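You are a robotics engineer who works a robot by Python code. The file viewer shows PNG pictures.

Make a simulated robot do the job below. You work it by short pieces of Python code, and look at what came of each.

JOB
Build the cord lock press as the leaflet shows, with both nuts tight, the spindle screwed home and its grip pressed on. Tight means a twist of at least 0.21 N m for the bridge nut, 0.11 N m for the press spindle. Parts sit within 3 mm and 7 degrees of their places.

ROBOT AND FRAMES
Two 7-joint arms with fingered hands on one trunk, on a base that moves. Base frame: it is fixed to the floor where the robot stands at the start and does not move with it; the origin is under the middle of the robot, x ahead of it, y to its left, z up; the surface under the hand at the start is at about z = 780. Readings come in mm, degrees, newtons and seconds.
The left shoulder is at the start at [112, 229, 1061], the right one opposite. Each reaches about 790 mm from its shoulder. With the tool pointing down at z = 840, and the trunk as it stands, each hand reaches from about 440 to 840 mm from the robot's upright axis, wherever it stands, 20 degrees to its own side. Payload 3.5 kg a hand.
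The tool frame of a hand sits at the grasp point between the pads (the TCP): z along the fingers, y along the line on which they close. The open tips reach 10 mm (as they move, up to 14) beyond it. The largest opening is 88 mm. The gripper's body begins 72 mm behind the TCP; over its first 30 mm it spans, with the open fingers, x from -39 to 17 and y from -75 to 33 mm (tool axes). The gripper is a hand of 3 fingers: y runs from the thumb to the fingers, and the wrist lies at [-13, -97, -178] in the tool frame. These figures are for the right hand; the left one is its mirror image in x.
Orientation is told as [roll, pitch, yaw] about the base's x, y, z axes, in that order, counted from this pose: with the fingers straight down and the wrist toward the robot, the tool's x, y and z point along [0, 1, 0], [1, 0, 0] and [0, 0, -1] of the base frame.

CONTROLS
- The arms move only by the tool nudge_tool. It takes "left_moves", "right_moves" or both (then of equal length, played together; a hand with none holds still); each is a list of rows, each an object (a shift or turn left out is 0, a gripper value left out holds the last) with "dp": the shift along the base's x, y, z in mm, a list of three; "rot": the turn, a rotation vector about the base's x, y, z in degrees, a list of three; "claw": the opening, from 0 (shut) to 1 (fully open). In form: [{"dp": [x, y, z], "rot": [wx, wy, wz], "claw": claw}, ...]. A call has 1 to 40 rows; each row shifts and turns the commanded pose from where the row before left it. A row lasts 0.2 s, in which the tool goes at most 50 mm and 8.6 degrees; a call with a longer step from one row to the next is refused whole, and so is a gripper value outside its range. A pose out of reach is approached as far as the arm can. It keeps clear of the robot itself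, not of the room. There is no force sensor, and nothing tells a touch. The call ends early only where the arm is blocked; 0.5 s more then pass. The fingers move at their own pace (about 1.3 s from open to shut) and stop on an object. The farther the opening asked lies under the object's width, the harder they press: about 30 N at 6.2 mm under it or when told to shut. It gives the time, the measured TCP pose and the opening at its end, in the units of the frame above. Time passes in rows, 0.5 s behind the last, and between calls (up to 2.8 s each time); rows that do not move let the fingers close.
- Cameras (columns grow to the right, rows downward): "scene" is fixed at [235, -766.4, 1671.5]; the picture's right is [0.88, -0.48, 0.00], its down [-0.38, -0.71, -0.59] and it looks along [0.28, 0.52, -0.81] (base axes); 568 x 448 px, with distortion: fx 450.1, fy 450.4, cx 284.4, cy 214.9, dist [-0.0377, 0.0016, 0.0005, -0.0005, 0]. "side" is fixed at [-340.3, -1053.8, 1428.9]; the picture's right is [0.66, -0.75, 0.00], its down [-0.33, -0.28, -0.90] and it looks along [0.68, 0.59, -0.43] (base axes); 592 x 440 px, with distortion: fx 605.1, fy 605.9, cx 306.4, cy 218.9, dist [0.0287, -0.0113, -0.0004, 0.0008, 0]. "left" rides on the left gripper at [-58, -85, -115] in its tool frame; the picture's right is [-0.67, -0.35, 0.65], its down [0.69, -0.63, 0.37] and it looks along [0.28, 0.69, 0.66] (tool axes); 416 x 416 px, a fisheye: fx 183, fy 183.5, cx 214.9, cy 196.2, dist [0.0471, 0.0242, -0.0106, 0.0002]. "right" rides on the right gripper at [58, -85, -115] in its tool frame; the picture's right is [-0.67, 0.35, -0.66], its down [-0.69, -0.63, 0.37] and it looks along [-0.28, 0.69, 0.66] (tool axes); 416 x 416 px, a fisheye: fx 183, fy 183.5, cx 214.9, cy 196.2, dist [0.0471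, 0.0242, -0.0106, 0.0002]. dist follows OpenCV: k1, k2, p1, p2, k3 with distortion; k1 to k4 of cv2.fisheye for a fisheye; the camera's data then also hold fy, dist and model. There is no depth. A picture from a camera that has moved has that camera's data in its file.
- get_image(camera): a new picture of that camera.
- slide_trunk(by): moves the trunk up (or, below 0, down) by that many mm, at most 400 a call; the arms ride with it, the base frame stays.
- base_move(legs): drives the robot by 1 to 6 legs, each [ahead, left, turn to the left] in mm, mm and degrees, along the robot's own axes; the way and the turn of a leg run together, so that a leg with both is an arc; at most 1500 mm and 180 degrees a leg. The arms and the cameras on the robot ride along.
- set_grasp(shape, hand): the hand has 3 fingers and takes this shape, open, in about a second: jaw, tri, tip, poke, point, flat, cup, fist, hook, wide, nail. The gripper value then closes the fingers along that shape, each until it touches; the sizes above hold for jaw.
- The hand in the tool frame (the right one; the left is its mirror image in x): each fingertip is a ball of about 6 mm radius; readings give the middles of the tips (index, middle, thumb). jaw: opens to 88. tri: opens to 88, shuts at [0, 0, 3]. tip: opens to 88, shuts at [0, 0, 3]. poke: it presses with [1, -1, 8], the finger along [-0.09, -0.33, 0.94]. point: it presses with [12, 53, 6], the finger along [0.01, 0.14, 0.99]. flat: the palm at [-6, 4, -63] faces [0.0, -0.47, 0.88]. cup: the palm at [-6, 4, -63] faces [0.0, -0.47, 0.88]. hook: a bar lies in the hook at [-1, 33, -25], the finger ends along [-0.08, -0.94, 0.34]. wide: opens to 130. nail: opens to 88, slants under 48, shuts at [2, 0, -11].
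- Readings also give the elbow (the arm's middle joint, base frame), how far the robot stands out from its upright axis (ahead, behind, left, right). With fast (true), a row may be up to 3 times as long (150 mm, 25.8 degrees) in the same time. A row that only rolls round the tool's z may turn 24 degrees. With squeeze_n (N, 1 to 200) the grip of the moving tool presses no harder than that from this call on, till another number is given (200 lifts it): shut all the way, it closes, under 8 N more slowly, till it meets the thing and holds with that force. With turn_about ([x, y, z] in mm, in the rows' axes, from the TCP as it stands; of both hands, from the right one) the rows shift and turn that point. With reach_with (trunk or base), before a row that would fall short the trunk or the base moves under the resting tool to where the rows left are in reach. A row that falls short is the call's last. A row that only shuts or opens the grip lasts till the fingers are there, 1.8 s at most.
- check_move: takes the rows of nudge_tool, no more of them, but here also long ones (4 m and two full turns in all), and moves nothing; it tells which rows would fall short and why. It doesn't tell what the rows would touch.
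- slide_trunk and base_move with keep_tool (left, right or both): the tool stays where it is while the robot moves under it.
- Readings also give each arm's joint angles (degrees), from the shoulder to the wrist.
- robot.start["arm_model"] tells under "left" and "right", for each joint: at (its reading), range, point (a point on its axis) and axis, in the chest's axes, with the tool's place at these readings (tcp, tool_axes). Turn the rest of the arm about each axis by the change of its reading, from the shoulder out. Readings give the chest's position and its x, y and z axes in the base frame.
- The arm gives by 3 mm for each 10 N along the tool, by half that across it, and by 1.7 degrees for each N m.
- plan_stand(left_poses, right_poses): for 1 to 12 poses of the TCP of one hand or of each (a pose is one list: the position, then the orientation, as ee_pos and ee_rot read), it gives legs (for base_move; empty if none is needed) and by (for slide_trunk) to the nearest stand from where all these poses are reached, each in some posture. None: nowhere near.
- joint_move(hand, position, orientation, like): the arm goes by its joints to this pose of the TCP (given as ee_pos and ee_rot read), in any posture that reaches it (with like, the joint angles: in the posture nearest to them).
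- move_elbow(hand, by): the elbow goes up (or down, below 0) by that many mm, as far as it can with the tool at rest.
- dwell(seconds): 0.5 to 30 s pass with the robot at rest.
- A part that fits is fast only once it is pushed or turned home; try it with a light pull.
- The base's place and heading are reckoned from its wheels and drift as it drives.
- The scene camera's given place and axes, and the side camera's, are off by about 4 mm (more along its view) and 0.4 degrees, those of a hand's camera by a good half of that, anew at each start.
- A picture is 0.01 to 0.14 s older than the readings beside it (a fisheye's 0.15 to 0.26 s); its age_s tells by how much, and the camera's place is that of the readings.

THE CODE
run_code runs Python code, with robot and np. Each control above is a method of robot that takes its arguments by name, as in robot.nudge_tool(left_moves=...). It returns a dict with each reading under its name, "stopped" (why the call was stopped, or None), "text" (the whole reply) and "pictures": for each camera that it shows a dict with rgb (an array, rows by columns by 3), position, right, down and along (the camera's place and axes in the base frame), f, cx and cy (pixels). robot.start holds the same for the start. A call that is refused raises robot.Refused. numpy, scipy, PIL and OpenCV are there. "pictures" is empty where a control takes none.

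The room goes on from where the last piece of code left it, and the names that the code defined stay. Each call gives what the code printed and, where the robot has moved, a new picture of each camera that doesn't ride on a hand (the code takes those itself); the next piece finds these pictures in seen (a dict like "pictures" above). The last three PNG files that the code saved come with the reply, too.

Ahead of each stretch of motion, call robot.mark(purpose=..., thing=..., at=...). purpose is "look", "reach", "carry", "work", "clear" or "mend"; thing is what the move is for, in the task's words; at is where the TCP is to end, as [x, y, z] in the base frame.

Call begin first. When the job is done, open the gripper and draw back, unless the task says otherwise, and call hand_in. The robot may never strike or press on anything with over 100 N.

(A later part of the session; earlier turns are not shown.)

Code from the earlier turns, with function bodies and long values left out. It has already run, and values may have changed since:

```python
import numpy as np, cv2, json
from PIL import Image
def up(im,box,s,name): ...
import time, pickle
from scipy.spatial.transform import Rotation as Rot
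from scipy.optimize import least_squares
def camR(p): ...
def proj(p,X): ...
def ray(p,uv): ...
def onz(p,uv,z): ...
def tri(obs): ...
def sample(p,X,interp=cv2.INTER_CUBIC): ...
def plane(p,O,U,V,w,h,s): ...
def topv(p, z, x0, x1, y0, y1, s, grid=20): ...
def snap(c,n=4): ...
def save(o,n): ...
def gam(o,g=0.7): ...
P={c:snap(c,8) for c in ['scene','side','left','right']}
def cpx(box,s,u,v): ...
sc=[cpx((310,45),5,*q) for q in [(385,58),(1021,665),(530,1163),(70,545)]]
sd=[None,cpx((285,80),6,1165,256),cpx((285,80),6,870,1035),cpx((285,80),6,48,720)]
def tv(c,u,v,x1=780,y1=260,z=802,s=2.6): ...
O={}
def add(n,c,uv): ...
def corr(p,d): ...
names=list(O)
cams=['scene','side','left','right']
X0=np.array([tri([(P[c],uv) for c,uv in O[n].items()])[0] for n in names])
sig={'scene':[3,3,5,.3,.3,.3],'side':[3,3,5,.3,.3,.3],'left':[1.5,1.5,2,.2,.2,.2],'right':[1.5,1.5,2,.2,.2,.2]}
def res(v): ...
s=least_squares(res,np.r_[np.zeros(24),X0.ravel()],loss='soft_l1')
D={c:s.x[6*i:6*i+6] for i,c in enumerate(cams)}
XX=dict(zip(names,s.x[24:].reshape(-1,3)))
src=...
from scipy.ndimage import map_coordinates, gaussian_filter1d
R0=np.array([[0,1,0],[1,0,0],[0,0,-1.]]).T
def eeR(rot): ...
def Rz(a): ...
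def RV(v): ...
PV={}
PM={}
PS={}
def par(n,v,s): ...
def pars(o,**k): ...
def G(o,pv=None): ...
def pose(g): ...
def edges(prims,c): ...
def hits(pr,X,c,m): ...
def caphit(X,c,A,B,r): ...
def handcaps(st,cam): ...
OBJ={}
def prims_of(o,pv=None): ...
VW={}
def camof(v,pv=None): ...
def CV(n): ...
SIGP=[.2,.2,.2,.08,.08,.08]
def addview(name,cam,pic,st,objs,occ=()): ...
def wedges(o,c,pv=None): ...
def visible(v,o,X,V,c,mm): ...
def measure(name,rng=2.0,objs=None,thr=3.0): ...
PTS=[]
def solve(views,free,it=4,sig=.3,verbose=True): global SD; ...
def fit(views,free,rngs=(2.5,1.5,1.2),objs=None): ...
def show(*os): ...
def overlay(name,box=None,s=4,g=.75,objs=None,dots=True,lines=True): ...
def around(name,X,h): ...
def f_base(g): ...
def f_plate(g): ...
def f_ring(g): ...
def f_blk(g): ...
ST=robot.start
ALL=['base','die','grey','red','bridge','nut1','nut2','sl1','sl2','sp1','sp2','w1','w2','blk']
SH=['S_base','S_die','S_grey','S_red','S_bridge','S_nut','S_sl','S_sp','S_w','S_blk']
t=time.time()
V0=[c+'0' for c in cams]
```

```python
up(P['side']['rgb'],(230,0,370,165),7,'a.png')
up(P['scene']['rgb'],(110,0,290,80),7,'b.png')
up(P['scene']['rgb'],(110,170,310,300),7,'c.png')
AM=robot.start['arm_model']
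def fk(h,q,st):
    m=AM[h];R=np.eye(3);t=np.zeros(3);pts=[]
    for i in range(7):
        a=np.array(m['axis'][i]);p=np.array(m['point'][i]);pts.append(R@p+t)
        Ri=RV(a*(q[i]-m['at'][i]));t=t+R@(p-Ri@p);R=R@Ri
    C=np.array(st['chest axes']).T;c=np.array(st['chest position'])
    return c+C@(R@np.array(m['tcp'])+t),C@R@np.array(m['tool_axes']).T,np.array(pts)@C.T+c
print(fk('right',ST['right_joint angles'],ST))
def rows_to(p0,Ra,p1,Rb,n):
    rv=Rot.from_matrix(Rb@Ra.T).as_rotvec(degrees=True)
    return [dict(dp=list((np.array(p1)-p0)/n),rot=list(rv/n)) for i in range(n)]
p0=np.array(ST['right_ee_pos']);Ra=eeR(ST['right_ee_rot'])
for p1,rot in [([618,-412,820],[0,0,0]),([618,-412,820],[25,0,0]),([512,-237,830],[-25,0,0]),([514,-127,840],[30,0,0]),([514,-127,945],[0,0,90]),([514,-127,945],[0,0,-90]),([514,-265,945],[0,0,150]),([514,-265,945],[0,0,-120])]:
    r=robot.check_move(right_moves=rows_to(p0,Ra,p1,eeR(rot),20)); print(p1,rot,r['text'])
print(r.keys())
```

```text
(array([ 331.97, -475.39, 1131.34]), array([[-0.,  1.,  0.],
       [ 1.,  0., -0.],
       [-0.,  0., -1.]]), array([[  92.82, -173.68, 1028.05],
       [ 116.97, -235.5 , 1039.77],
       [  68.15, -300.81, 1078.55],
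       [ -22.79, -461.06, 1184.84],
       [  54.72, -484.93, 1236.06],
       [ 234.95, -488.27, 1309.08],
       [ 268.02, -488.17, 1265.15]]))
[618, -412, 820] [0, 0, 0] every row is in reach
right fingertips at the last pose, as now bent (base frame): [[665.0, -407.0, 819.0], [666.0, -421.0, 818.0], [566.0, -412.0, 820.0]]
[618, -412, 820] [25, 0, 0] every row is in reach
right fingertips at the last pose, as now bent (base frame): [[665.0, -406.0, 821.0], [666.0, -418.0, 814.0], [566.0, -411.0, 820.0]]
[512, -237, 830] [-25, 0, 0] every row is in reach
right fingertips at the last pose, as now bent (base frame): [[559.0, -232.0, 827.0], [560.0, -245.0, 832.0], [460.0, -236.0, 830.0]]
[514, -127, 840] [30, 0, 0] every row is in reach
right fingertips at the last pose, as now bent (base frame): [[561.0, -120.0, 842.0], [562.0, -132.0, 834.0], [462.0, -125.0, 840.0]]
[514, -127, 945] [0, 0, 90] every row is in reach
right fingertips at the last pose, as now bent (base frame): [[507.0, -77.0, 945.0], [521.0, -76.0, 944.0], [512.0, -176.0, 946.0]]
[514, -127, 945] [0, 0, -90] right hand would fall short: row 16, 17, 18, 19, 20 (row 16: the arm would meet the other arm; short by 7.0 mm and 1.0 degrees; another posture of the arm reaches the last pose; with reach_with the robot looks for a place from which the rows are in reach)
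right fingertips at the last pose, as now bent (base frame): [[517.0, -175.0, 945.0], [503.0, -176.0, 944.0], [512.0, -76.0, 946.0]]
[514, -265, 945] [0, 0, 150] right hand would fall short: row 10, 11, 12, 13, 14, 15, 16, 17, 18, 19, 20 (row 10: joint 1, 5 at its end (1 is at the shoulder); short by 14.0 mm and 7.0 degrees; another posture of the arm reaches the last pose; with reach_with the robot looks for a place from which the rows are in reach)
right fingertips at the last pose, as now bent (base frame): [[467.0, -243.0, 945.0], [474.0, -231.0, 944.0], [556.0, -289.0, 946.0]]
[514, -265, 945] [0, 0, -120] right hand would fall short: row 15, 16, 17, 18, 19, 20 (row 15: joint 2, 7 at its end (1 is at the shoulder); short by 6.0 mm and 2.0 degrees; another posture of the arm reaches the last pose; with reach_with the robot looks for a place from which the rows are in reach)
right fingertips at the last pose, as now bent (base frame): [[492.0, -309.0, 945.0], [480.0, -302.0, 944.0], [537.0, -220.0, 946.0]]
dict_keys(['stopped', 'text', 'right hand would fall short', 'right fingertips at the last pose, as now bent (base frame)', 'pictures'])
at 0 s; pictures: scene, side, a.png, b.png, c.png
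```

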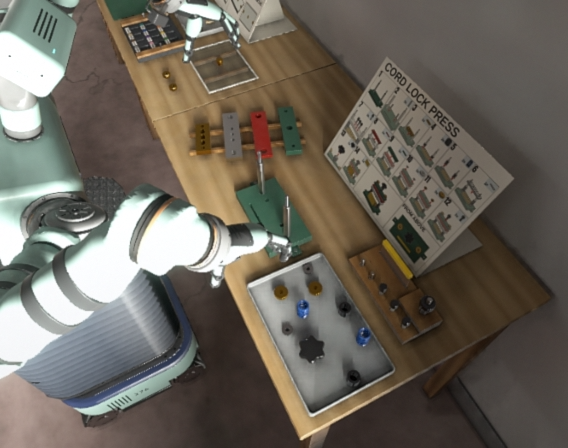

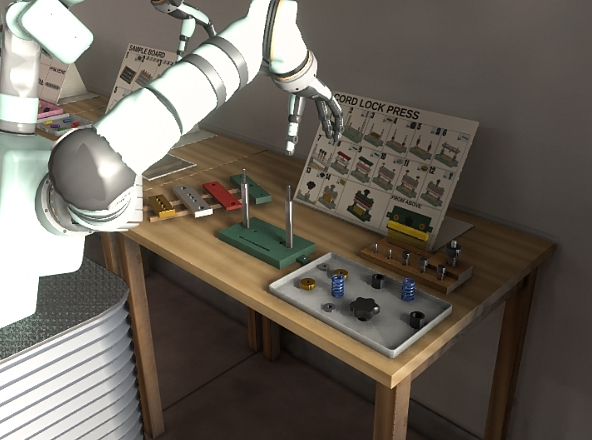

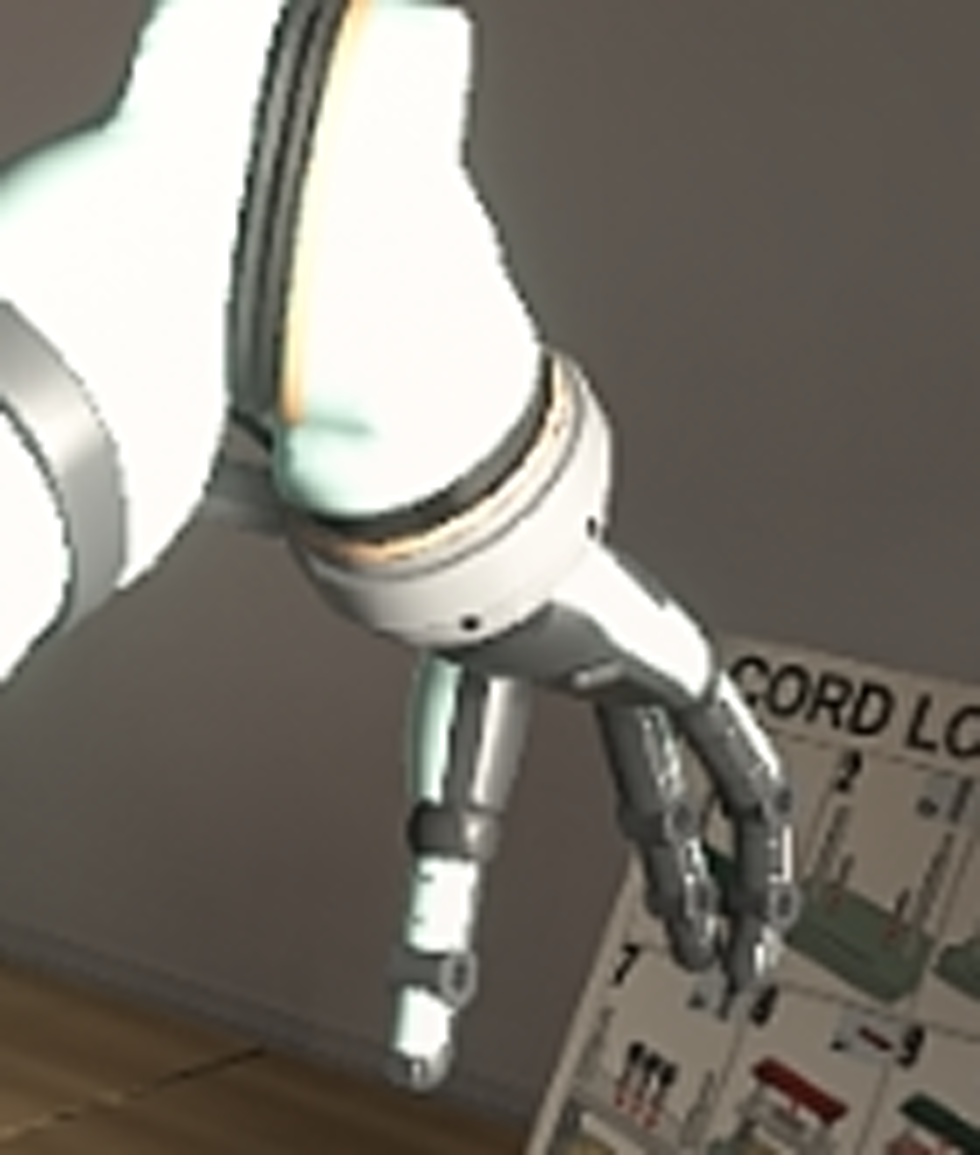

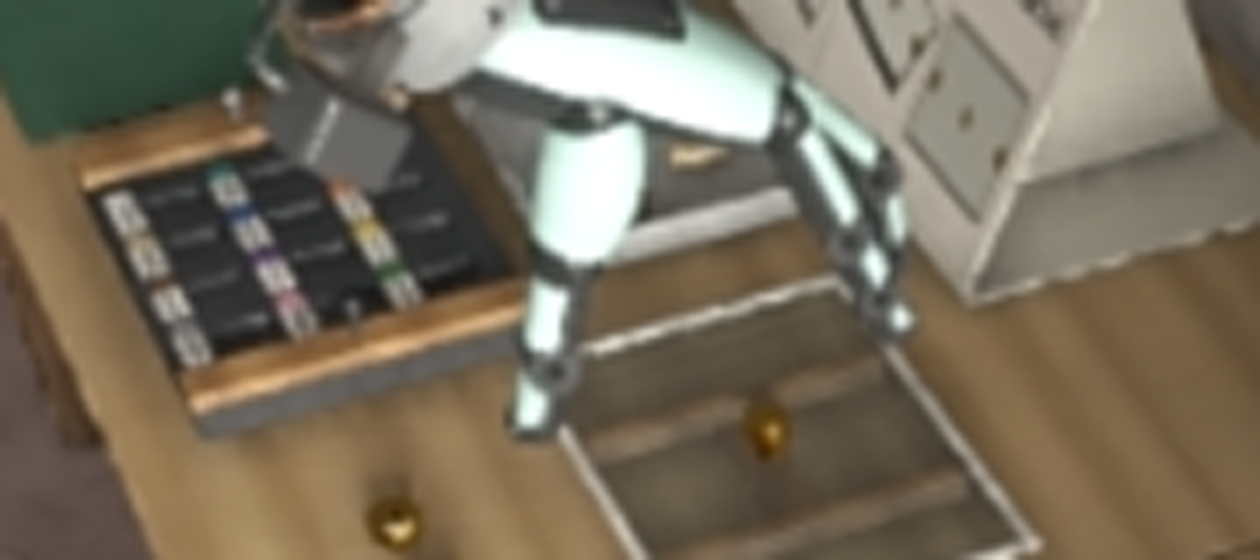

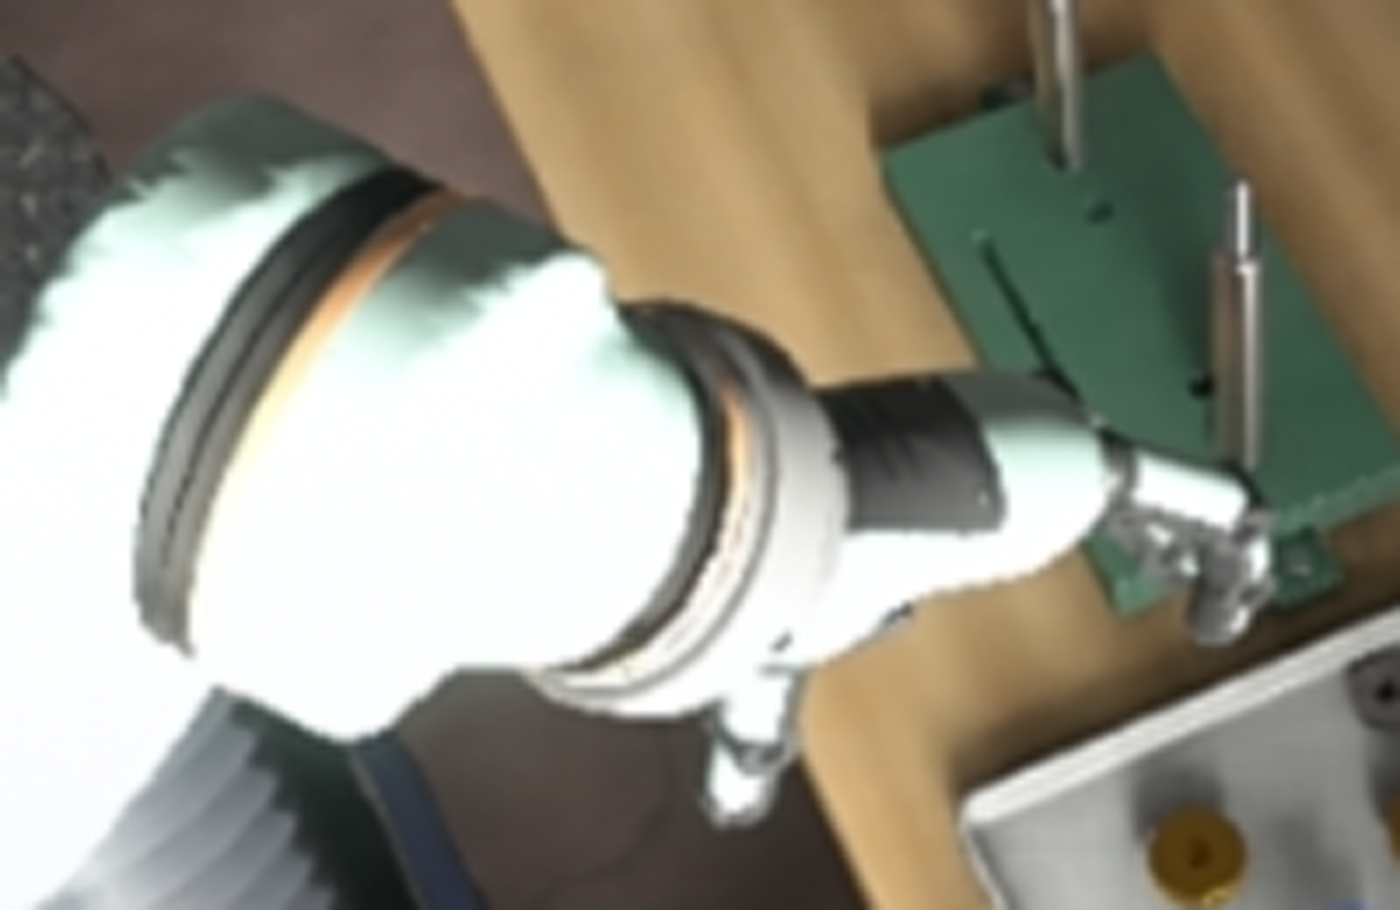

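```python
src2=r'''
def ang(Ra,Rb): return np.linalg.norm(Rot.from_matrix(Rb@Ra.T).as_rotvec(degrees=True))
def slerp(Ra,Rb,t): return RV(Rot.from_matrix(Rb@Ra.T).as_rotvec(degrees=True)*t)@Ra
def plan(h,wps,sm=2.0):
    # wps: (pos,R,mm per row[,claw[,deg per row]]); gives commanded poses row by row
    p,R=CMD[h];K=[(0,p,R)];T=0;cl=[]
    for w in wps:
        p1=np.array(w[0],float);R1=R if w[1] is None else w[1];dv=w[4] if len(w)>4 else 7.5
        if len(w)>3 and w[3] is not None: cl.append((T,w[3]))
        T+=max(np.linalg.norm(p1-p)/w[2],ang(R,R1)/dv,1e-3);K.append((T,p1,R1));p,R=p1,R1
    ts=np.array([k[0] for k in K])
    def at(t):
        t=np.clip(t,0,T);i=min(np.searchsorted(ts,t,'right')-1,len(K)-2);f=(t-ts[i])/(ts[i+1]-ts[i])
        return K[i][1]+(K[i+1][1]-K[i][1])*f,slerp(K[i][2],K[i+1][2],f)
    n=max(1,int(np.ceil(T+sm-1e-6)));out=[]
    for j in range(1,n+1):
        t=j*(T+sm)/n;q=[at(t-u) for u in np.linspace(0,sm,9)]
        out.append([np.mean([a for a,b in q],0),Rot.from_matrix([b for a,b in q]).mean().as_matrix(),None])
    for t,c in cl: out[min(n-1,int(t*n/(T+sm)))][2]=c
    return out
def torows(h,poses):
    p,R=CMD[h];rows=[]
    for p1,R1,c in poses:
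        r=dict(dp=[float(x) for x in p1-p],rot=[float(x) for x in Rot.from_matrix(R1@R.T).as_rotvec(degrees=True)])
        if c is not None: r['claw']=float(c)
        rows.append(r);p,R=p1,R1
    return rows
LOG=[]
def rep(r,hands):
    global ST
    ST=r;LOG.append(({k:v for k,v in r.items() if k!='pictures'},{h:(CMD[h][0].copy(),CMD[h][1].copy()) for h in CMD}))
    if r['stopped']: print('STOPPED',r['text'])
    for h in hands:
        e=np.array(r[h+'_ee_pos'])-CMD[h][0];er=Rot.from_matrix(eeR(r[h+'_ee_rot'])@CMD[h][1].T).as_rotvec(degrees=True)
        print('t',r['t'],h,r[h+'_ee_pos'],r[h+'_ee_rot'],'err',e,er,'w',r[h+'_grip_width'],r[h+'_fingertips'])
def run(right=None,left=None,check=True,**kw):
    ps={h:list(p) for h,p in(('right',right),('left',left)) if p}
    n=max(len(p) for p in ps.values())
    for h,p in ps.items(): p+= [[p[-1][0],p[-1][1],None]]*(n-len(p))
    a={h+'_moves':torows(h,p) for h,p in ps.items()}
    if check:
        c=robot.check_move(**a)
        if 'fall short' in c['text']: print(c['text']);raise RuntimeError('short')
    r=robot.nudge_tool(**a,**kw)
    for h,p in ps.items(): CMD[h]=(p[-1][0].copy(),p[-1][1].copy())
    rep(r,ps);return r
def go(h,wps,sm=2.0,**kw): return run(**{h:plan(h,wps,sm)},**kw)
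def claw(h,c,**kw): return run(**{h:[[CMD[h][0],CMD[h][1],c]]},check=False,**kw)
def mark(p,t,at): robot.mark(purpose=p,thing=t,at=[float(round(x,1)) for x in at])
NV=[0]
def look(cam,objs=None,occ=(),n=4):
    NV[0]+=1;nm='%s%d'%(cam,NV[0]);addview(nm,cam,snap(cam,n),ST,objs if objs is not None else ALL,occ);return nm
def raw(nm,box=None,s=3,g=.75): return overlay(nm,box,s,g,objs=[])
'''
open('lib2.py','w').write(src2);exec(src2)
CMD={h:(np.array(ST[h+'_ee_pos']),eeR(ST[h+'_ee_rot'])) for h in('left','right')}
def f_dw(g): return [('cyl',0,0,g['r'],-g['H'],0,dict(top=2,ns=6,nc=12))]
pars('S_dw',r=(3,.3),H=(19,0))
for o in('dw1','dw2'):
    OBJ[o]=(f_dw,'S_dw');pars(o,x=(XX[o][0]+1.5,3),y=(XX[o][1]+1,3),z=(823,3))
mark('reach','dowel',[618,-412,818])
r=robot.set_grasp(shape='tip',hand='right');rep(r,['right']);print(r['text'])
r=run(right=plan('right',[([500,-440,1000],eeR([6,0,0]),42,0.3)]),left=plan('left',[([460,50,1040],eeR([0,0,-10]),42,0.68)]))
print(r['text']);print(r['pictures'].keys())
a=look('right');b=look('left');c1=look('scene');c2=look('side')
save(np.hstack([overlay(a,s=2),overlay(b,s=2)]),'a.png')
save(raw(c2,around(c2,np.array(ST['right_ee_pos'])+[0,0,60],70),7),'b.png')
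save(raw(c1,around(c1,np.array(ST['right_ee_pos'])+[0,0,60],70),7),'c.png')
```

```text
t 0.9 right [335.5, -477.0, 1129.0] [0.2, 0.1, 0.0] err [-0.6 -0.3 -0.3] [ 0.1  0.1 -0. ] w 88.0 [[1.2, 48.7, 1.6], [-7.0, -2.8, -34.6], [0.1, -49.8, 1.1]]
t: 0.9
left_ee_pos: [463.2, -65.4, 1184.6]
left_ee_rot: [0.0, 0.1, 0.0]
left_grip_width: 87.3
left_shape: jaw
left_fingertips: [[-4.8, 49.6, 1.4], [9.0, 50.0, 2.7], [-0.4, -50.1, 1.2]]
left_joint angles: [155.1, 36.8, -82.6, 81.0, 140.4, -114.0, 115.0]
left_elbow: [304.6, 221.1, 1293.5]
right_ee_pos: [335.5, -477.0, 1129.0]
right_ee_rot: [0.2, 0.1, 0.0]
right_grip_width: 88.0
right_shape: tip
right_fingertips: [[1.2, 48.7, 1.6], [-7.0, -2.8, -34.6], [0.1, -49.8, 1.1]]
right_joint angles: [86.9, 147.1, -48.2, 109.0, 156.3, -89.4, 25.2]
right_elbow: [-19.6, -460.2, 1185.6]
trunk travel left (down, up): [-125.0, 330.0]
robot x, y, heading: [-2.1, 2.6, -0.4]
stands out: [527.0, 238.0, 295.0, 549.0]
chest position: [57.4, -2.4, 1038.0]
chest axes: [[0.9588, 0.0005, -0.2841], [0.0, 1.0, 0.0017], [0.2841, -0.0016, 0.9588]]
t 3.8 right [498.6, -439.5, 1000.8] [5.9, 0.2, -0.1] err [-1.4  0.5  0.8] [-0.1  0.2 -0.1] w 28.6 [[0.6, 19.1, 2.9], [-6.9, -2.7, -39.6], [0.6, -20.8, 2.2]]
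t 3.8 left [456.8, 51.9, 1042.7] [0.0, -0.1, -10.2] err [-3.2  1.9  2.7] [-0.02 -0.1  -0.2 ] w 61.4 [[-4.9, 35.2, 3.7], [9.7, 35.0, 3.4], [0.5, -36.5, 3.2]]
t: 3.8
left_ee_pos: [456.8, 51.9, 1042.7]
left_ee_rot: [0.0, -0.1, -10.2]
left_grip_width: 61.4
left_shape: jaw
left_fingertips: [[-4.9, 35.2, 3.7], [9.7, 35.0, 3.4], [0.5, -36.5, 3.2]]
left_joint angles: [135.0, 63.1, -79.2, 123.3, 118.4, -97.1, 112.0]
left_elbow: [328.9, 370.8, 1219.3]
right_ee_pos: [498.6, -439.5, 1000.8]
right_ee_rot: [5.9, 0.2, -0.1]
right_grip_width: 28.6
right_shape: tip
right_fingertips: [[0.6, 19.1, 2.9], [-6.9, -2.7, -39.6], [0.6, -20.8, 2.2]]
right_joint angles: [84.1, 118.4, -59.4, 108.0, 125.9, -66.2, 36.1]
right_elbow: [117.4, -518.6, 1150.6]
left joints allow a turn about the tool's z of: [110.0, -70.0]
right joints allow a turn about the tool's z of: [80.0, -40.0]
trunk travel left (down, up): [-125.0, 330.0]
robot x, y, heading: [-2.1, 2.6, -0.4]
stands out: [540.0, 238.0, 427.0, 587.0]
chest position: [58.5, -0.6, 1039.1]
chest axes: [[0.9586, 0.0003, -0.2847], [0.0, 1.0, 0.001], [0.2847, -0.001, 0.9586]]
dict_keys([])
at 4 s; pictures: scene, side, a.png, b.png, c.png
```

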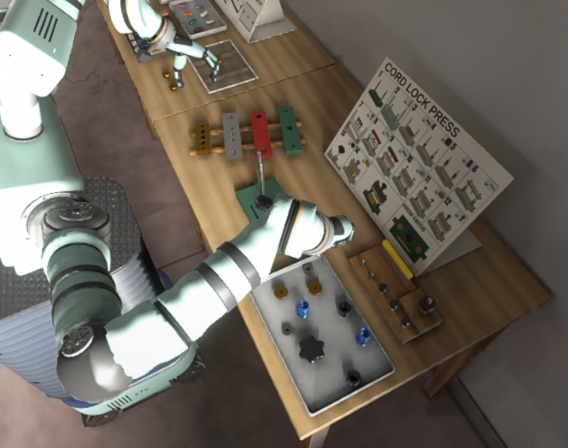

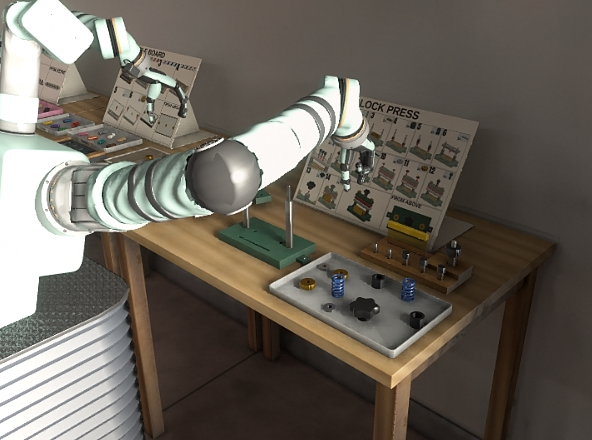

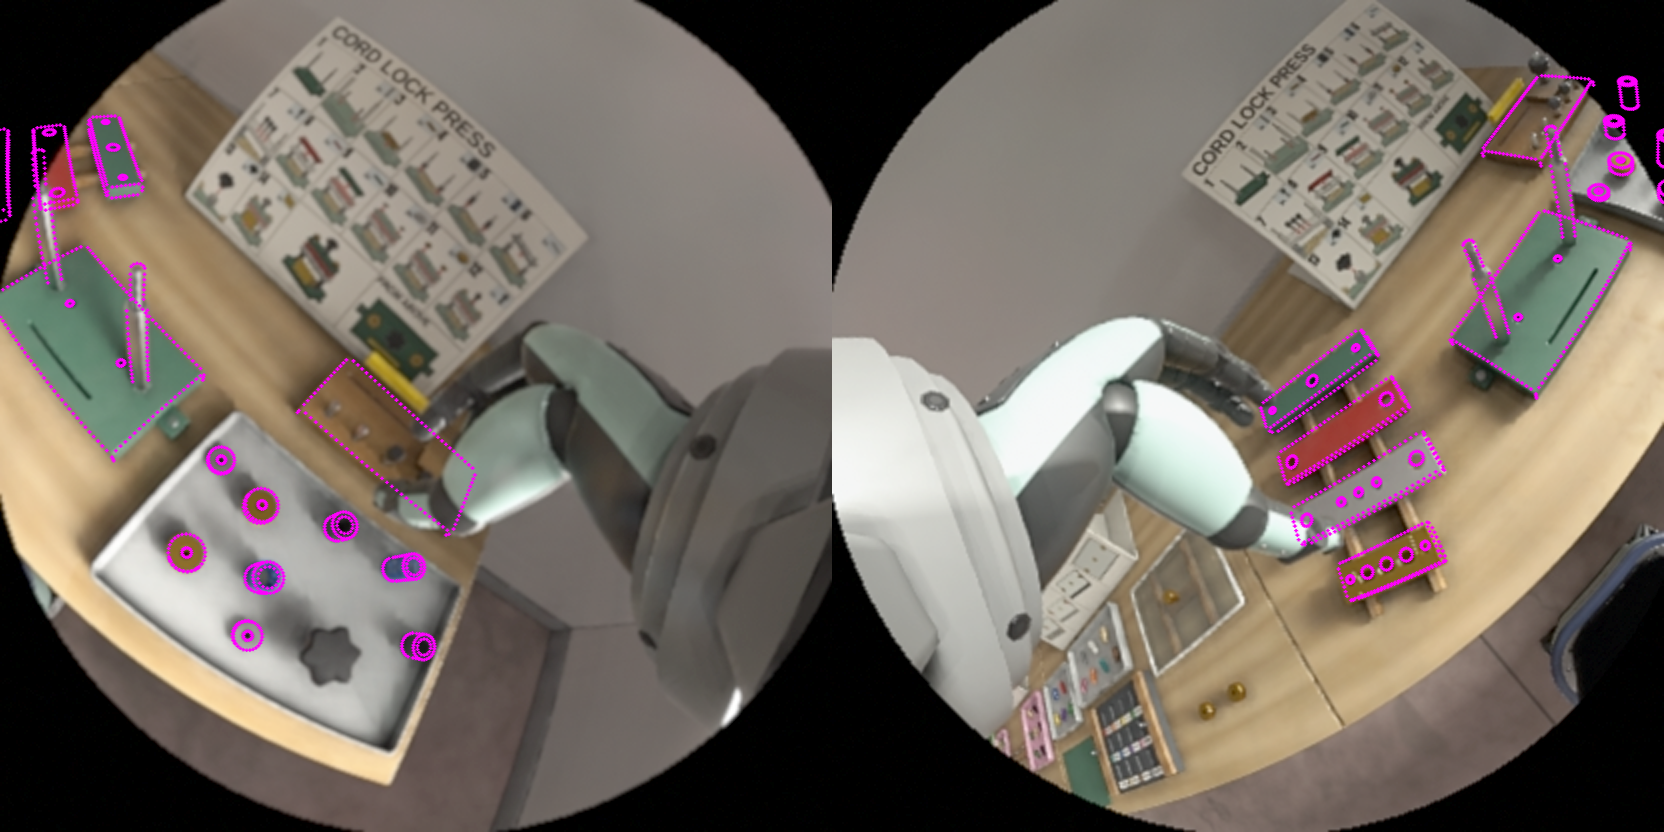

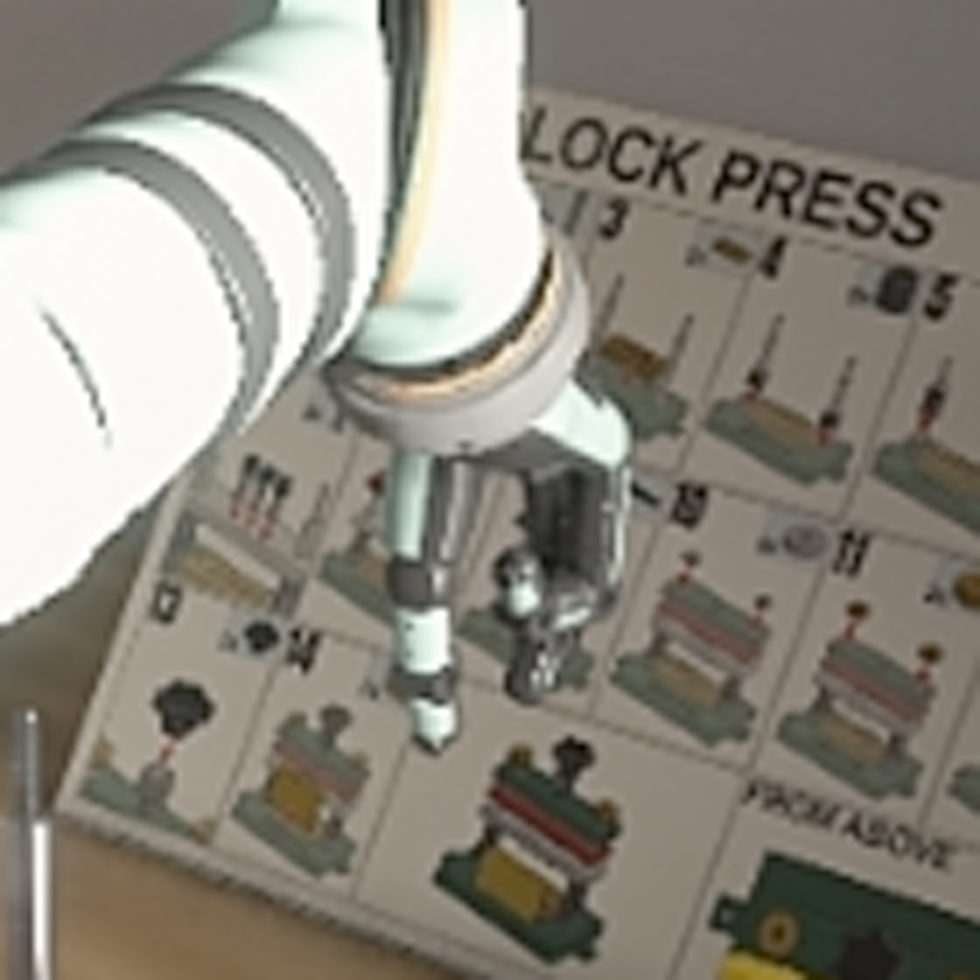

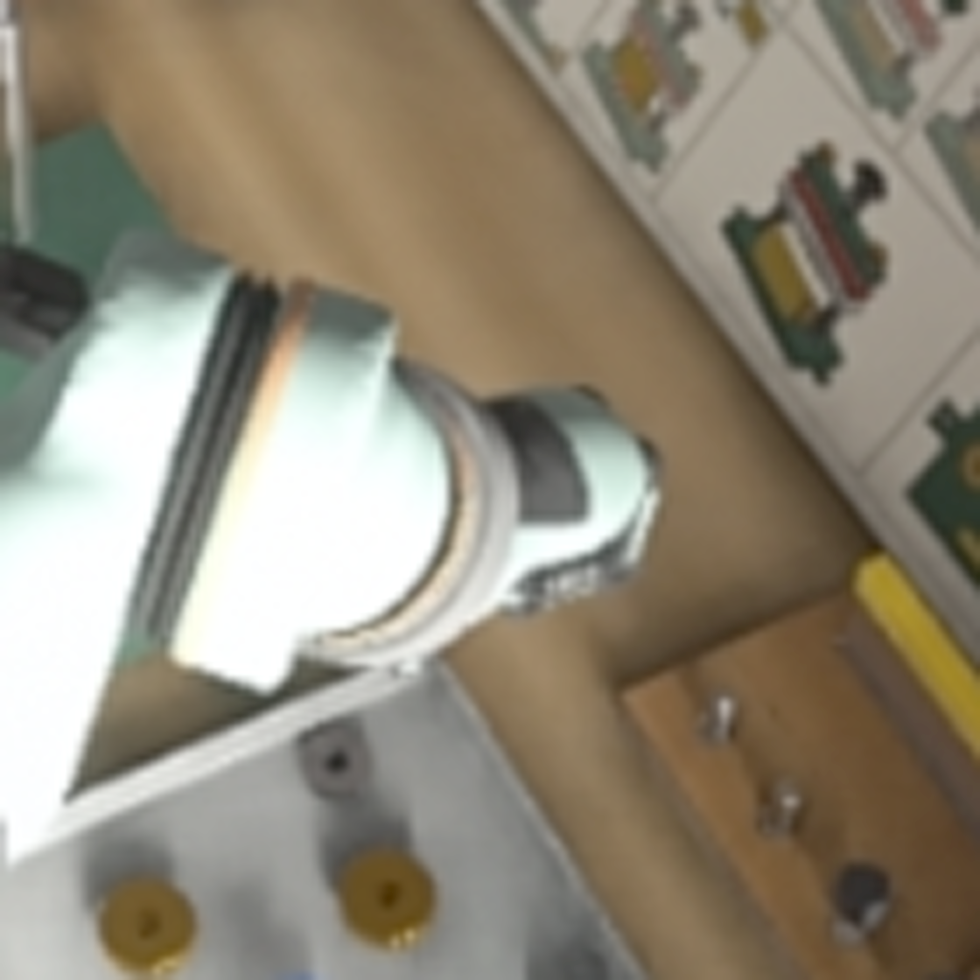

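```python
VS=V0+[a,b]
for v in V0+[a,b]: VW[v]['objs']=ALL+['dw1','dw2']
fit(VS,cams+VS+ALL+SH+['dw1','dw2','S_dw'],(2.0,1.3,1.0))
show(*cams,'base','dw1','dw2','die',a,b,'right0','left0')
Rd1=eeR([12,0,0])
d1=pose(G('dw1'))[0]
r=run(right=plan('right',[([d1[0]-6,d1[1]-3,895],Rd1,35,0.22),([d1[0],d1[1],860],Rd1,22)]),left=plan('left',[([461,108,900],eeR([0,0,-20.4]),32)]))
a2=look('right',ALL+['dw1','dw2']);b2=look('left');c2=look('side')
save(np.hstack([overlay(a2,s=2),overlay(b2,s=2)]),'a.png')
save(raw(c2,around(c2,np.array(ST['right_ee_pos'])+[0,0,10],70),7),'b.png')
save(raw(a2,around(a2,d1,70),8),'c.png')
```

```text
{'scene0': (1395, 0.2), 'side0': (1319, 0.17), 'left0': (992, 0.2), 'right0': (1011, 0.27), 'right1': (711, 0.21), 'left2': (922, 0.21)}
scene 0=3.91(1.27) 1=-0.46(1.37) 2=-0.68(1.56) 3=-0.12(0.07) 4=-0.27(0.06) 5=0.18(0.07)
side 0=-0.66(1.64) 1=1.28(1.31) 2=15.06(2.00) 3=0.10(0.05) 4=0.02(0.07) 5=-0.10(0.05)
left 0=2.43(0.96) 1=-1.88(0.93) 2=0.55(0.94) 3=-0.31(0.08) 4=-0.42(0.08) 5=0.03(0.08)
right 0=0.20(0.88) 1=0.09(0.88) 2=-4.99(0.88) 3=0.19(0.08) 4=0.46(0.07) 5=0.15(0.08)
base x=512.85(0.82) y=-193.08(0.81) z=808.05(0.88) a=-2.00(0.08)
dw1 x=618.91(0.90) y=-411.89(0.89) z=822.39(1.05)
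dw2 x=617.41(0.93) y=-448.55(0.91) z=823.28(1.15)
die x=458.71(0.99) y=118.23(0.98) z=815.79(0.93) a=-20.45(0.16)
right1 0=0.06(0.19) 1=-0.05(0.18) 2=0.06(0.19) 3=0.01(0.06) 4=0.03(0.06) 5=-0.04(0.06)
left2 0=0.10(0.19) 1=-0.16(0.19) 2=-0.05(0.18) 3=-0.05(0.06) 4=-0.13(0.06) 5=-0.01(0.06)
right0 0=-0.10(0.19) 1=0.06(0.18) 2=-0.03(0.19) 3=-0.02(0.06) 4=-0.08(0.06) 5=0.03(0.06)
left0 0=-0.12(0.19) 1=0.11(0.19) 2=0.04(0.18) 3=0.08(0.06) 4=0.13(0.06) 5=0.05(0.06)
t 6.1 right [616.3, -411.2, 862.6] [11.9, 0.1, 0.0] err [-2.61  0.69  2.6 ] [-0.1  0.1  0. ] w 20.4 [[0.4, 14.0, 3.1], [-6.9, -2.7, -39.6], [-0.6, -16.2, 2.2]]
t 6.1 left [460.5, 108.9, 901.1] [-0.2, 0.1, -20.1] err [-0.5  0.9  1.1] [-0.15  0.16  0.3 ] w 61.4 [[-5.2, 36.1, 4.2], [9.7, 35.0, 3.4], [0.5, -36.5, 3.2]]
at 6 s; pictures: scene, side, a.png, b.png, c.png
```

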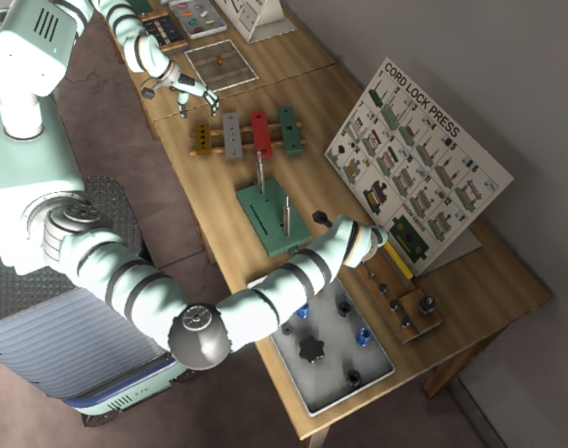

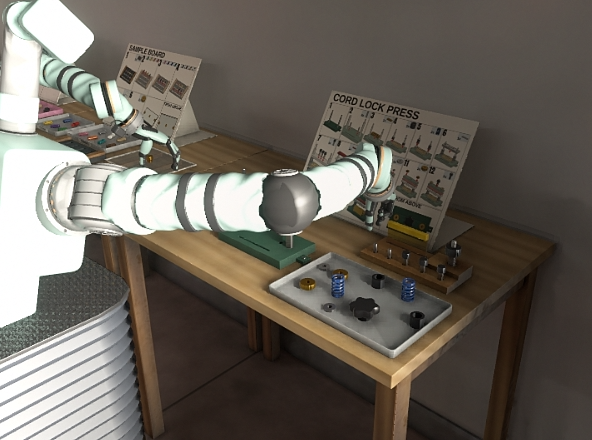

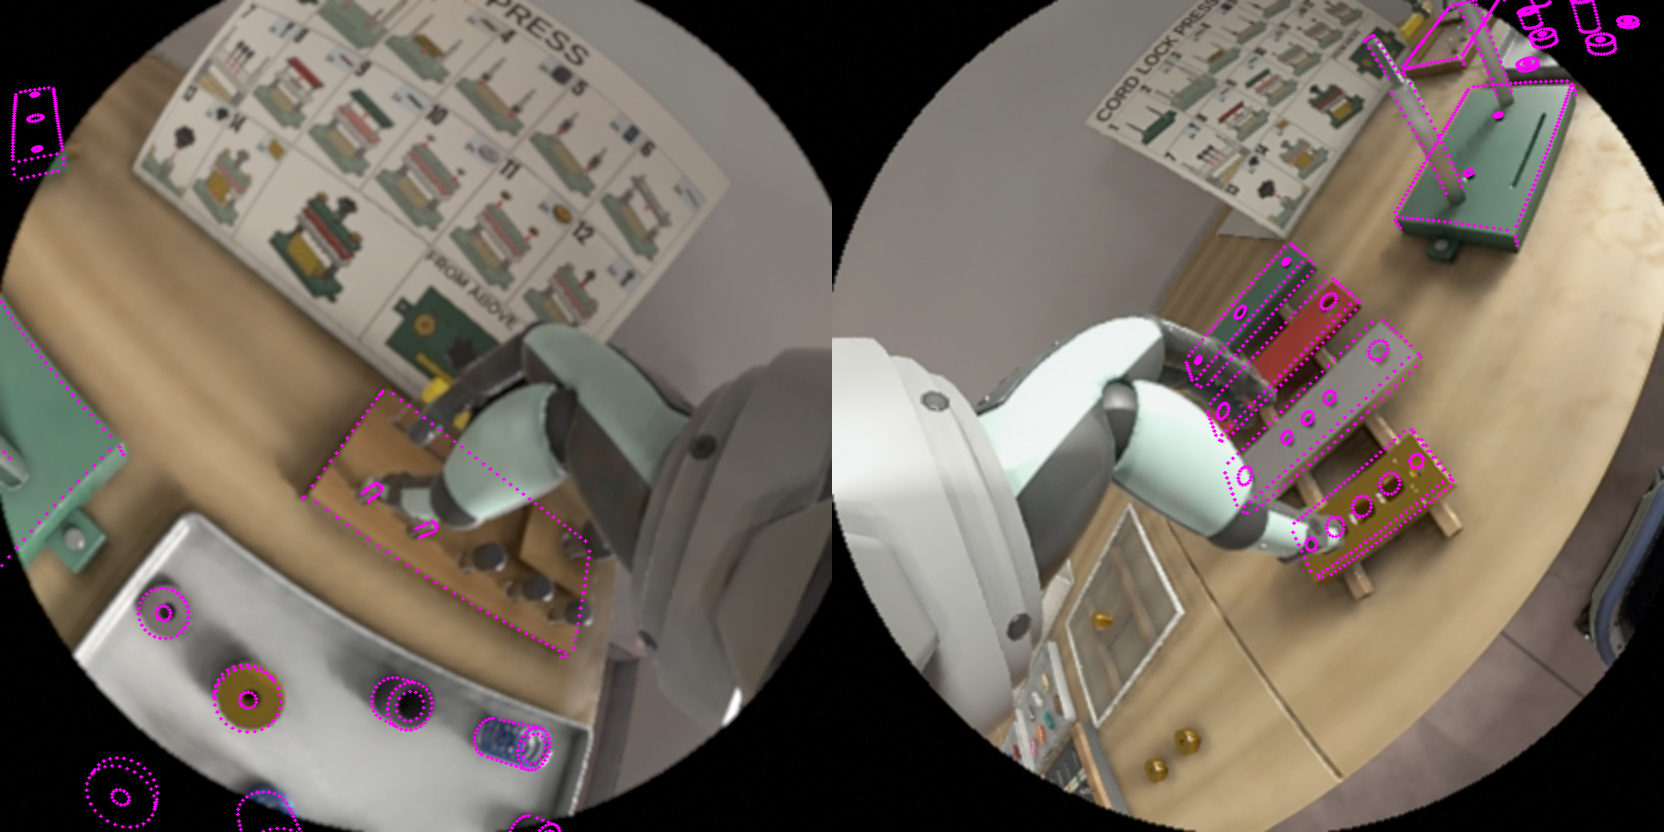

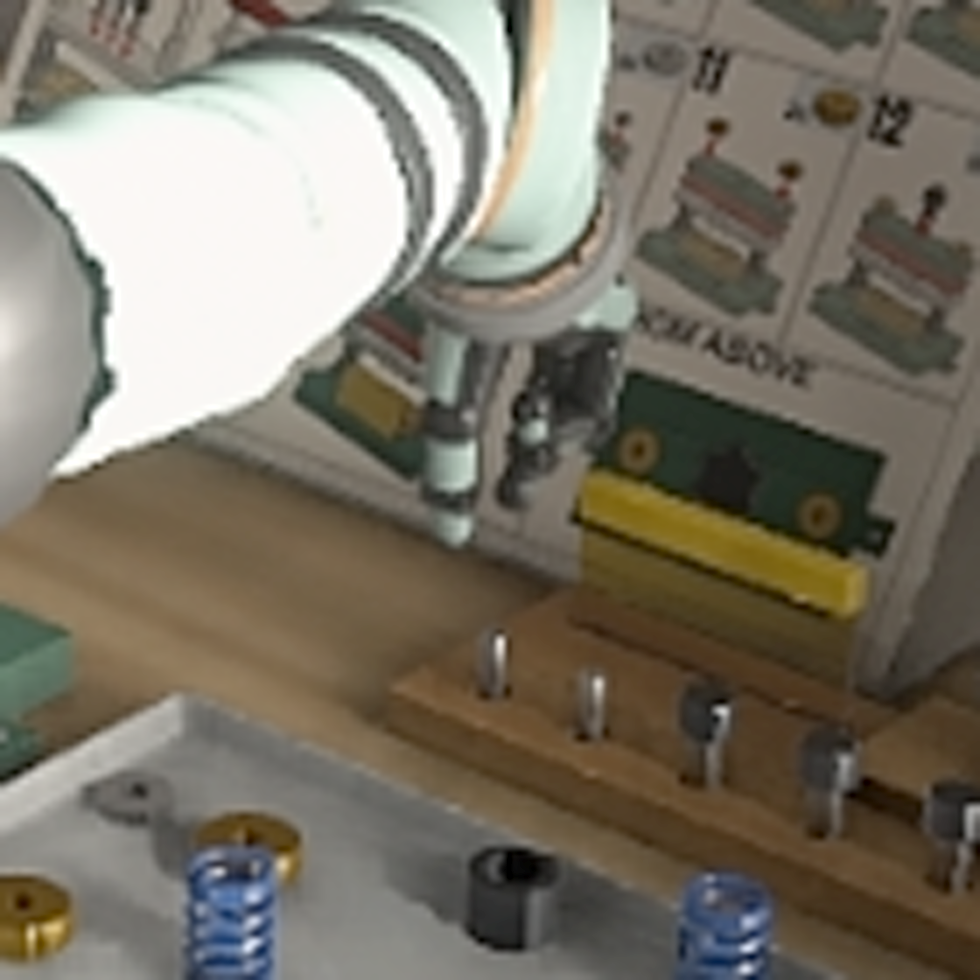

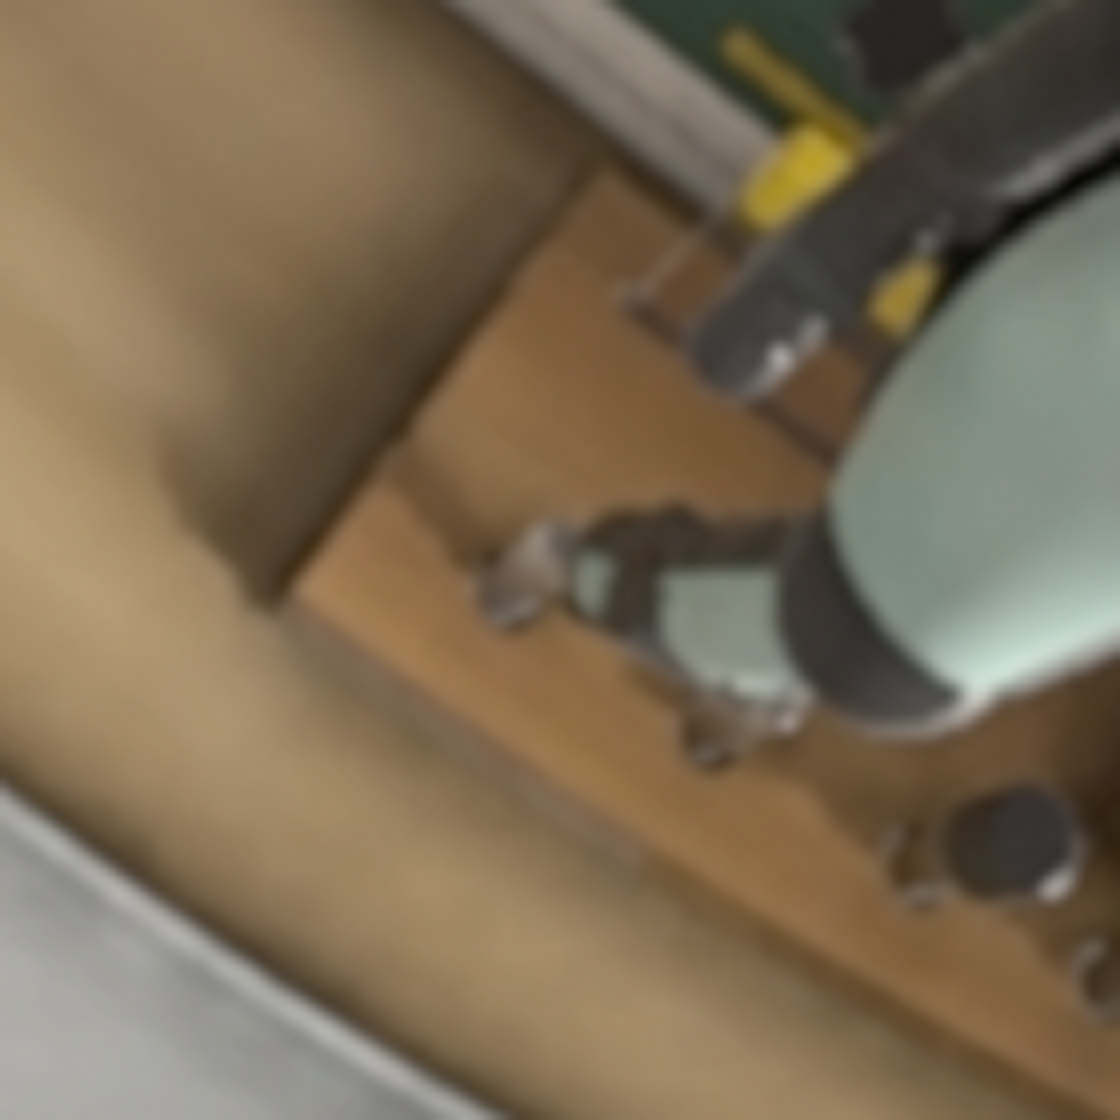

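```python
def f_pu(g): return [('cyl',0,0,g['r'],-g['H'],0,dict(top=1,bot=1,ns=3,nc=20)),('cyl',0,0,g['rs'],-g['Ls'],-g['H'],dict(top=0,ns=4))]
pars('S_pu',r=(7.5,1),H=(10,2),rs=(4,.5),Ls=(27,0))
for o in('pu1','pu2','pu3'):
    OBJ[o]=(f_pu,'S_pu');pars(o,x=(XX[o][0]+1.5,3),y=(XX[o][1]+1,3),z=(830,3))
def f_gd(g): return [('box',-g['W']/2,g['W']/2,-g['L']/2,g['L']/2,-g['H'],0,dict(n=(2,24,2),bot=1))]
OBJ['guard']=(f_gd,'S_gd');pars('guard',x=(671,4),y=(-456,4),z=(857,4),a=(-2.1,1));pars('S_gd',W=(12,3),L=(100,3),H=(12,3))
ALL=ALL+['dw1','dw2','pu1','pu2','pu3','guard'];SH+=['S_dw','S_pu','S_gd']
VS=V0+[a,b,a2,b2]
for v in VS: VW[v]['objs']=list(ALL)
fit(VS,cams+VS+ALL+SH,(2.0,1.3,1.0))
# leaflet points
Lc=[tri([(CV('scene0'),sc[i]),(CV('side0'),sd[i])])[0] for i in(1,2,3)]
TR,BR,BL=Lc;TL=TR+BL-BR;LU=(BR-BL)/np.linalg.norm(BR-BL);LV=(BR-TR);LV-=LU*(LV@LU);LV/=np.linalg.norm(LV)
def lrect(n,s=2): return plane(CV(n),TL,LU,LV,420,300,s)
Image.fromarray(np.vstack([np.hstack([gam(lrect(a2)),gam(lrect(a))]),np.hstack([gam(lrect('scene0')),gam(lrect(b2))])])).save('a.png')
save(np.hstack([overlay(a2,(0,130,320,416),3),overlay(b2,(150,10,416,296),3)]),'b.png')
def tipsw(st,h): return np.array(st[h+'_ee_pos'])+np.array(st[h+'_fingertips'])@eeR(st[h+'_ee_rot']).T
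def balls(nm,box,s,h,r=6,base=None):
    o=raw(nm,box,s) if base is None else base;q=CV(nm)
    for X in tipsw(VW[nm]['st'],h):
        d=X-q['position'];d/=np.linalg.norm(d);e1=np.cross(d,[0,0,1]);e1/=np.linalg.norm(e1);e2=np.cross(d,e1)
        for t in np.linspace(0,2*np.pi,30):
            u=(proj(q,X+r*(np.cos(t)*e1+np.sin(t)*e2))-box[:2]+.5)*s-.5;cv2.circle(o,(int(round(u[0])),int(round(u[1]))),1,(255,255,0),-1)
    return o
save(np.hstack([balls(a2,(170,190,250,280),10,'right'),balls(b2,(185,175,265,290),10,'left')[:900]]),'c.png')
show(*cams,*ALL,*SH,a2,b2)
```

```text
{'scene0': (1564, 0.2), 'side0': (1531, 0.17), 'left0': (1111, 0.2), 'right0': (1163, 0.26), 'right1': (839, 0.23), 'left2': (1012, 0.2), 'right5': (396, 0.2), 'left6': (623, 0.2)}
scene 0=0.82(1.15) 1=1.30(1.22) 2=-6.12(1.15) 3=-0.07(0.06) 4=-0.05(0.05) 5=0.37(0.06)
side 0=-4.31(1.39) 1=2.49(1.18) 2=8.04(1.43) 3=0.09(0.04) 4=0.22(0.05) 5=-0.04(0.05)
left 0=0.02(0.79) 1=-1.65(0.74) 2=-0.48(0.77) 3=-0.17(0.06) 4=-0.39(0.06) 5=0.14(0.06)
right 0=0.61(0.72) 1=1.43(0.72) 2=-6.19(0.72) 3=0.12(0.07) 4=0.55(0.06) 5=0.31(0.06)
base x=513.88(0.66) y=-193.08(0.66) z=806.07(0.73) a=-2.23(0.06)
die x=461.20(0.77) y=121.23(0.72) z=813.81(0.79) a=-20.69(0.14)
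grey x=536.05(0.74) y=93.67(0.70) z=811.42(0.76) a=-20.90(0.09)
red x=611.00(0.73) y=66.07(0.70) z=805.80(0.76) a=-20.79(0.09)
bridge x=685.38(0.72) y=37.69(0.71) z=814.24(0.76) a=-20.60(0.09)
nut1 x=430.62(0.70) y=-384.88(0.69) z=804.01(0.76)
nut2 x=499.95(0.69) y=-411.86(0.69) z=804.23(0.75)
sl1 x=528.78(0.71) y=-483.10(0.71) z=809.12(0.75)
sl2 x=466.14(0.77) y=-610.17(0.77) z=809.00(0.76)
sp1 x=449.21(0.71) y=-444.79(0.71) z=828.59(0.77)
sp2 x=525.52(0.74) y=-553.92(0.74) z=827.47(0.75)
w1 x=403.38(0.72) y=-462.05(0.72) z=793.71(0.77)
w2 x=512.45(0.68) y=-360.15(0.68) z=793.71(0.76)
blk x=601.85(0.69) y=-385.41(0.68) z=801.76(0.75) a=-2.44(0.08)
dw1 x=620.59(0.74) y=-414.47(0.72) z=821.22(0.93)
dw2 x=618.86(0.78) y=-451.56(0.74) z=821.49(1.04)
pu1 x=618.13(0.76) y=-488.29(0.73) z=829.53(0.81)
pu2 x=616.11(0.75) y=-529.91(0.75) z=829.35(0.77)
pu3 x=614.47(0.77) y=-571.47(0.77) z=829.55(0.77)
guard x=672.95(0.73) y=-455.36(0.73) z=854.46(0.75) a=-2.38(0.16)
S_base sp=139.37(0.18) w0=59.99(0.10) w1=50.81(0.11) L=198.55(0.20) H=20.00(2.00) r=7.33(0.04) hs=108.00(0.01) rs=3.28(0.06) ht=141.89(0.32) dp=83.11(0.50) rh=3.75(0.17)
S_die W=38.24(0.18) L=103.71(0.35) H=14.71(0.33) sp=85.13(0.60) r=3.83(0.20) rc=6.39(0.12) pp=22.24(0.20)
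S_grey W=44.49(0.14) L=176.27(0.40) H=13.93(0.26) sp=141.43(0.43) r=7.19(0.12) rc=4.48(0.13) pp=22.23(0.21)
S_red W=44.01(0.14) L=175.14(0.35) H=7.98(0.20) sp=140.50(0.49) r=7.95(0.15)
S_bridge W=43.54(0.14) L=174.13(0.40) H=15.87(0.17) sp=140.05(0.74) r=3.93(0.25) rc=7.32(0.22)
S_nut r=14.71(0.05) H=10.35(0.30) ri=3.79(0.07)
S_sl r=12.53(0.06) H=19.95(0.24) ri=7.71(0.07)
S_sp r=11.84(0.05) H=35.48(0.24) ri=8.51(0.09) ns=8.00
S_w r=11.87(0.06) H=3.79(0.35) ri=3.71(0.07) ns=0.00
S_blk W=95.43(0.19) L=213.81(0.26) H=15.02(3.00)
S_dw r=2.16(0.13) H=19.00
S_pu r=7.09(0.10) H=11.17(0.29) rs=4.02(0.18) Ls=27.00
S_gd W=10.08(0.17) L=99.23(0.38) H=11.98(0.16)
right5 0=-0.17(0.17) 1=0.33(0.17) 2=-0.03(0.17) 3=0.05(0.06) 4=-0.03(0.07) 5=0.09(0.05)
left6 0=-0.17(0.17) 1=-0.11(0.17) 2=0.66(0.18) 3=-0.04(0.05) 4=-0.12(0.06) 5=0.08(0.05)
at 6 s; pictures: a.png, b.png, c.png
```

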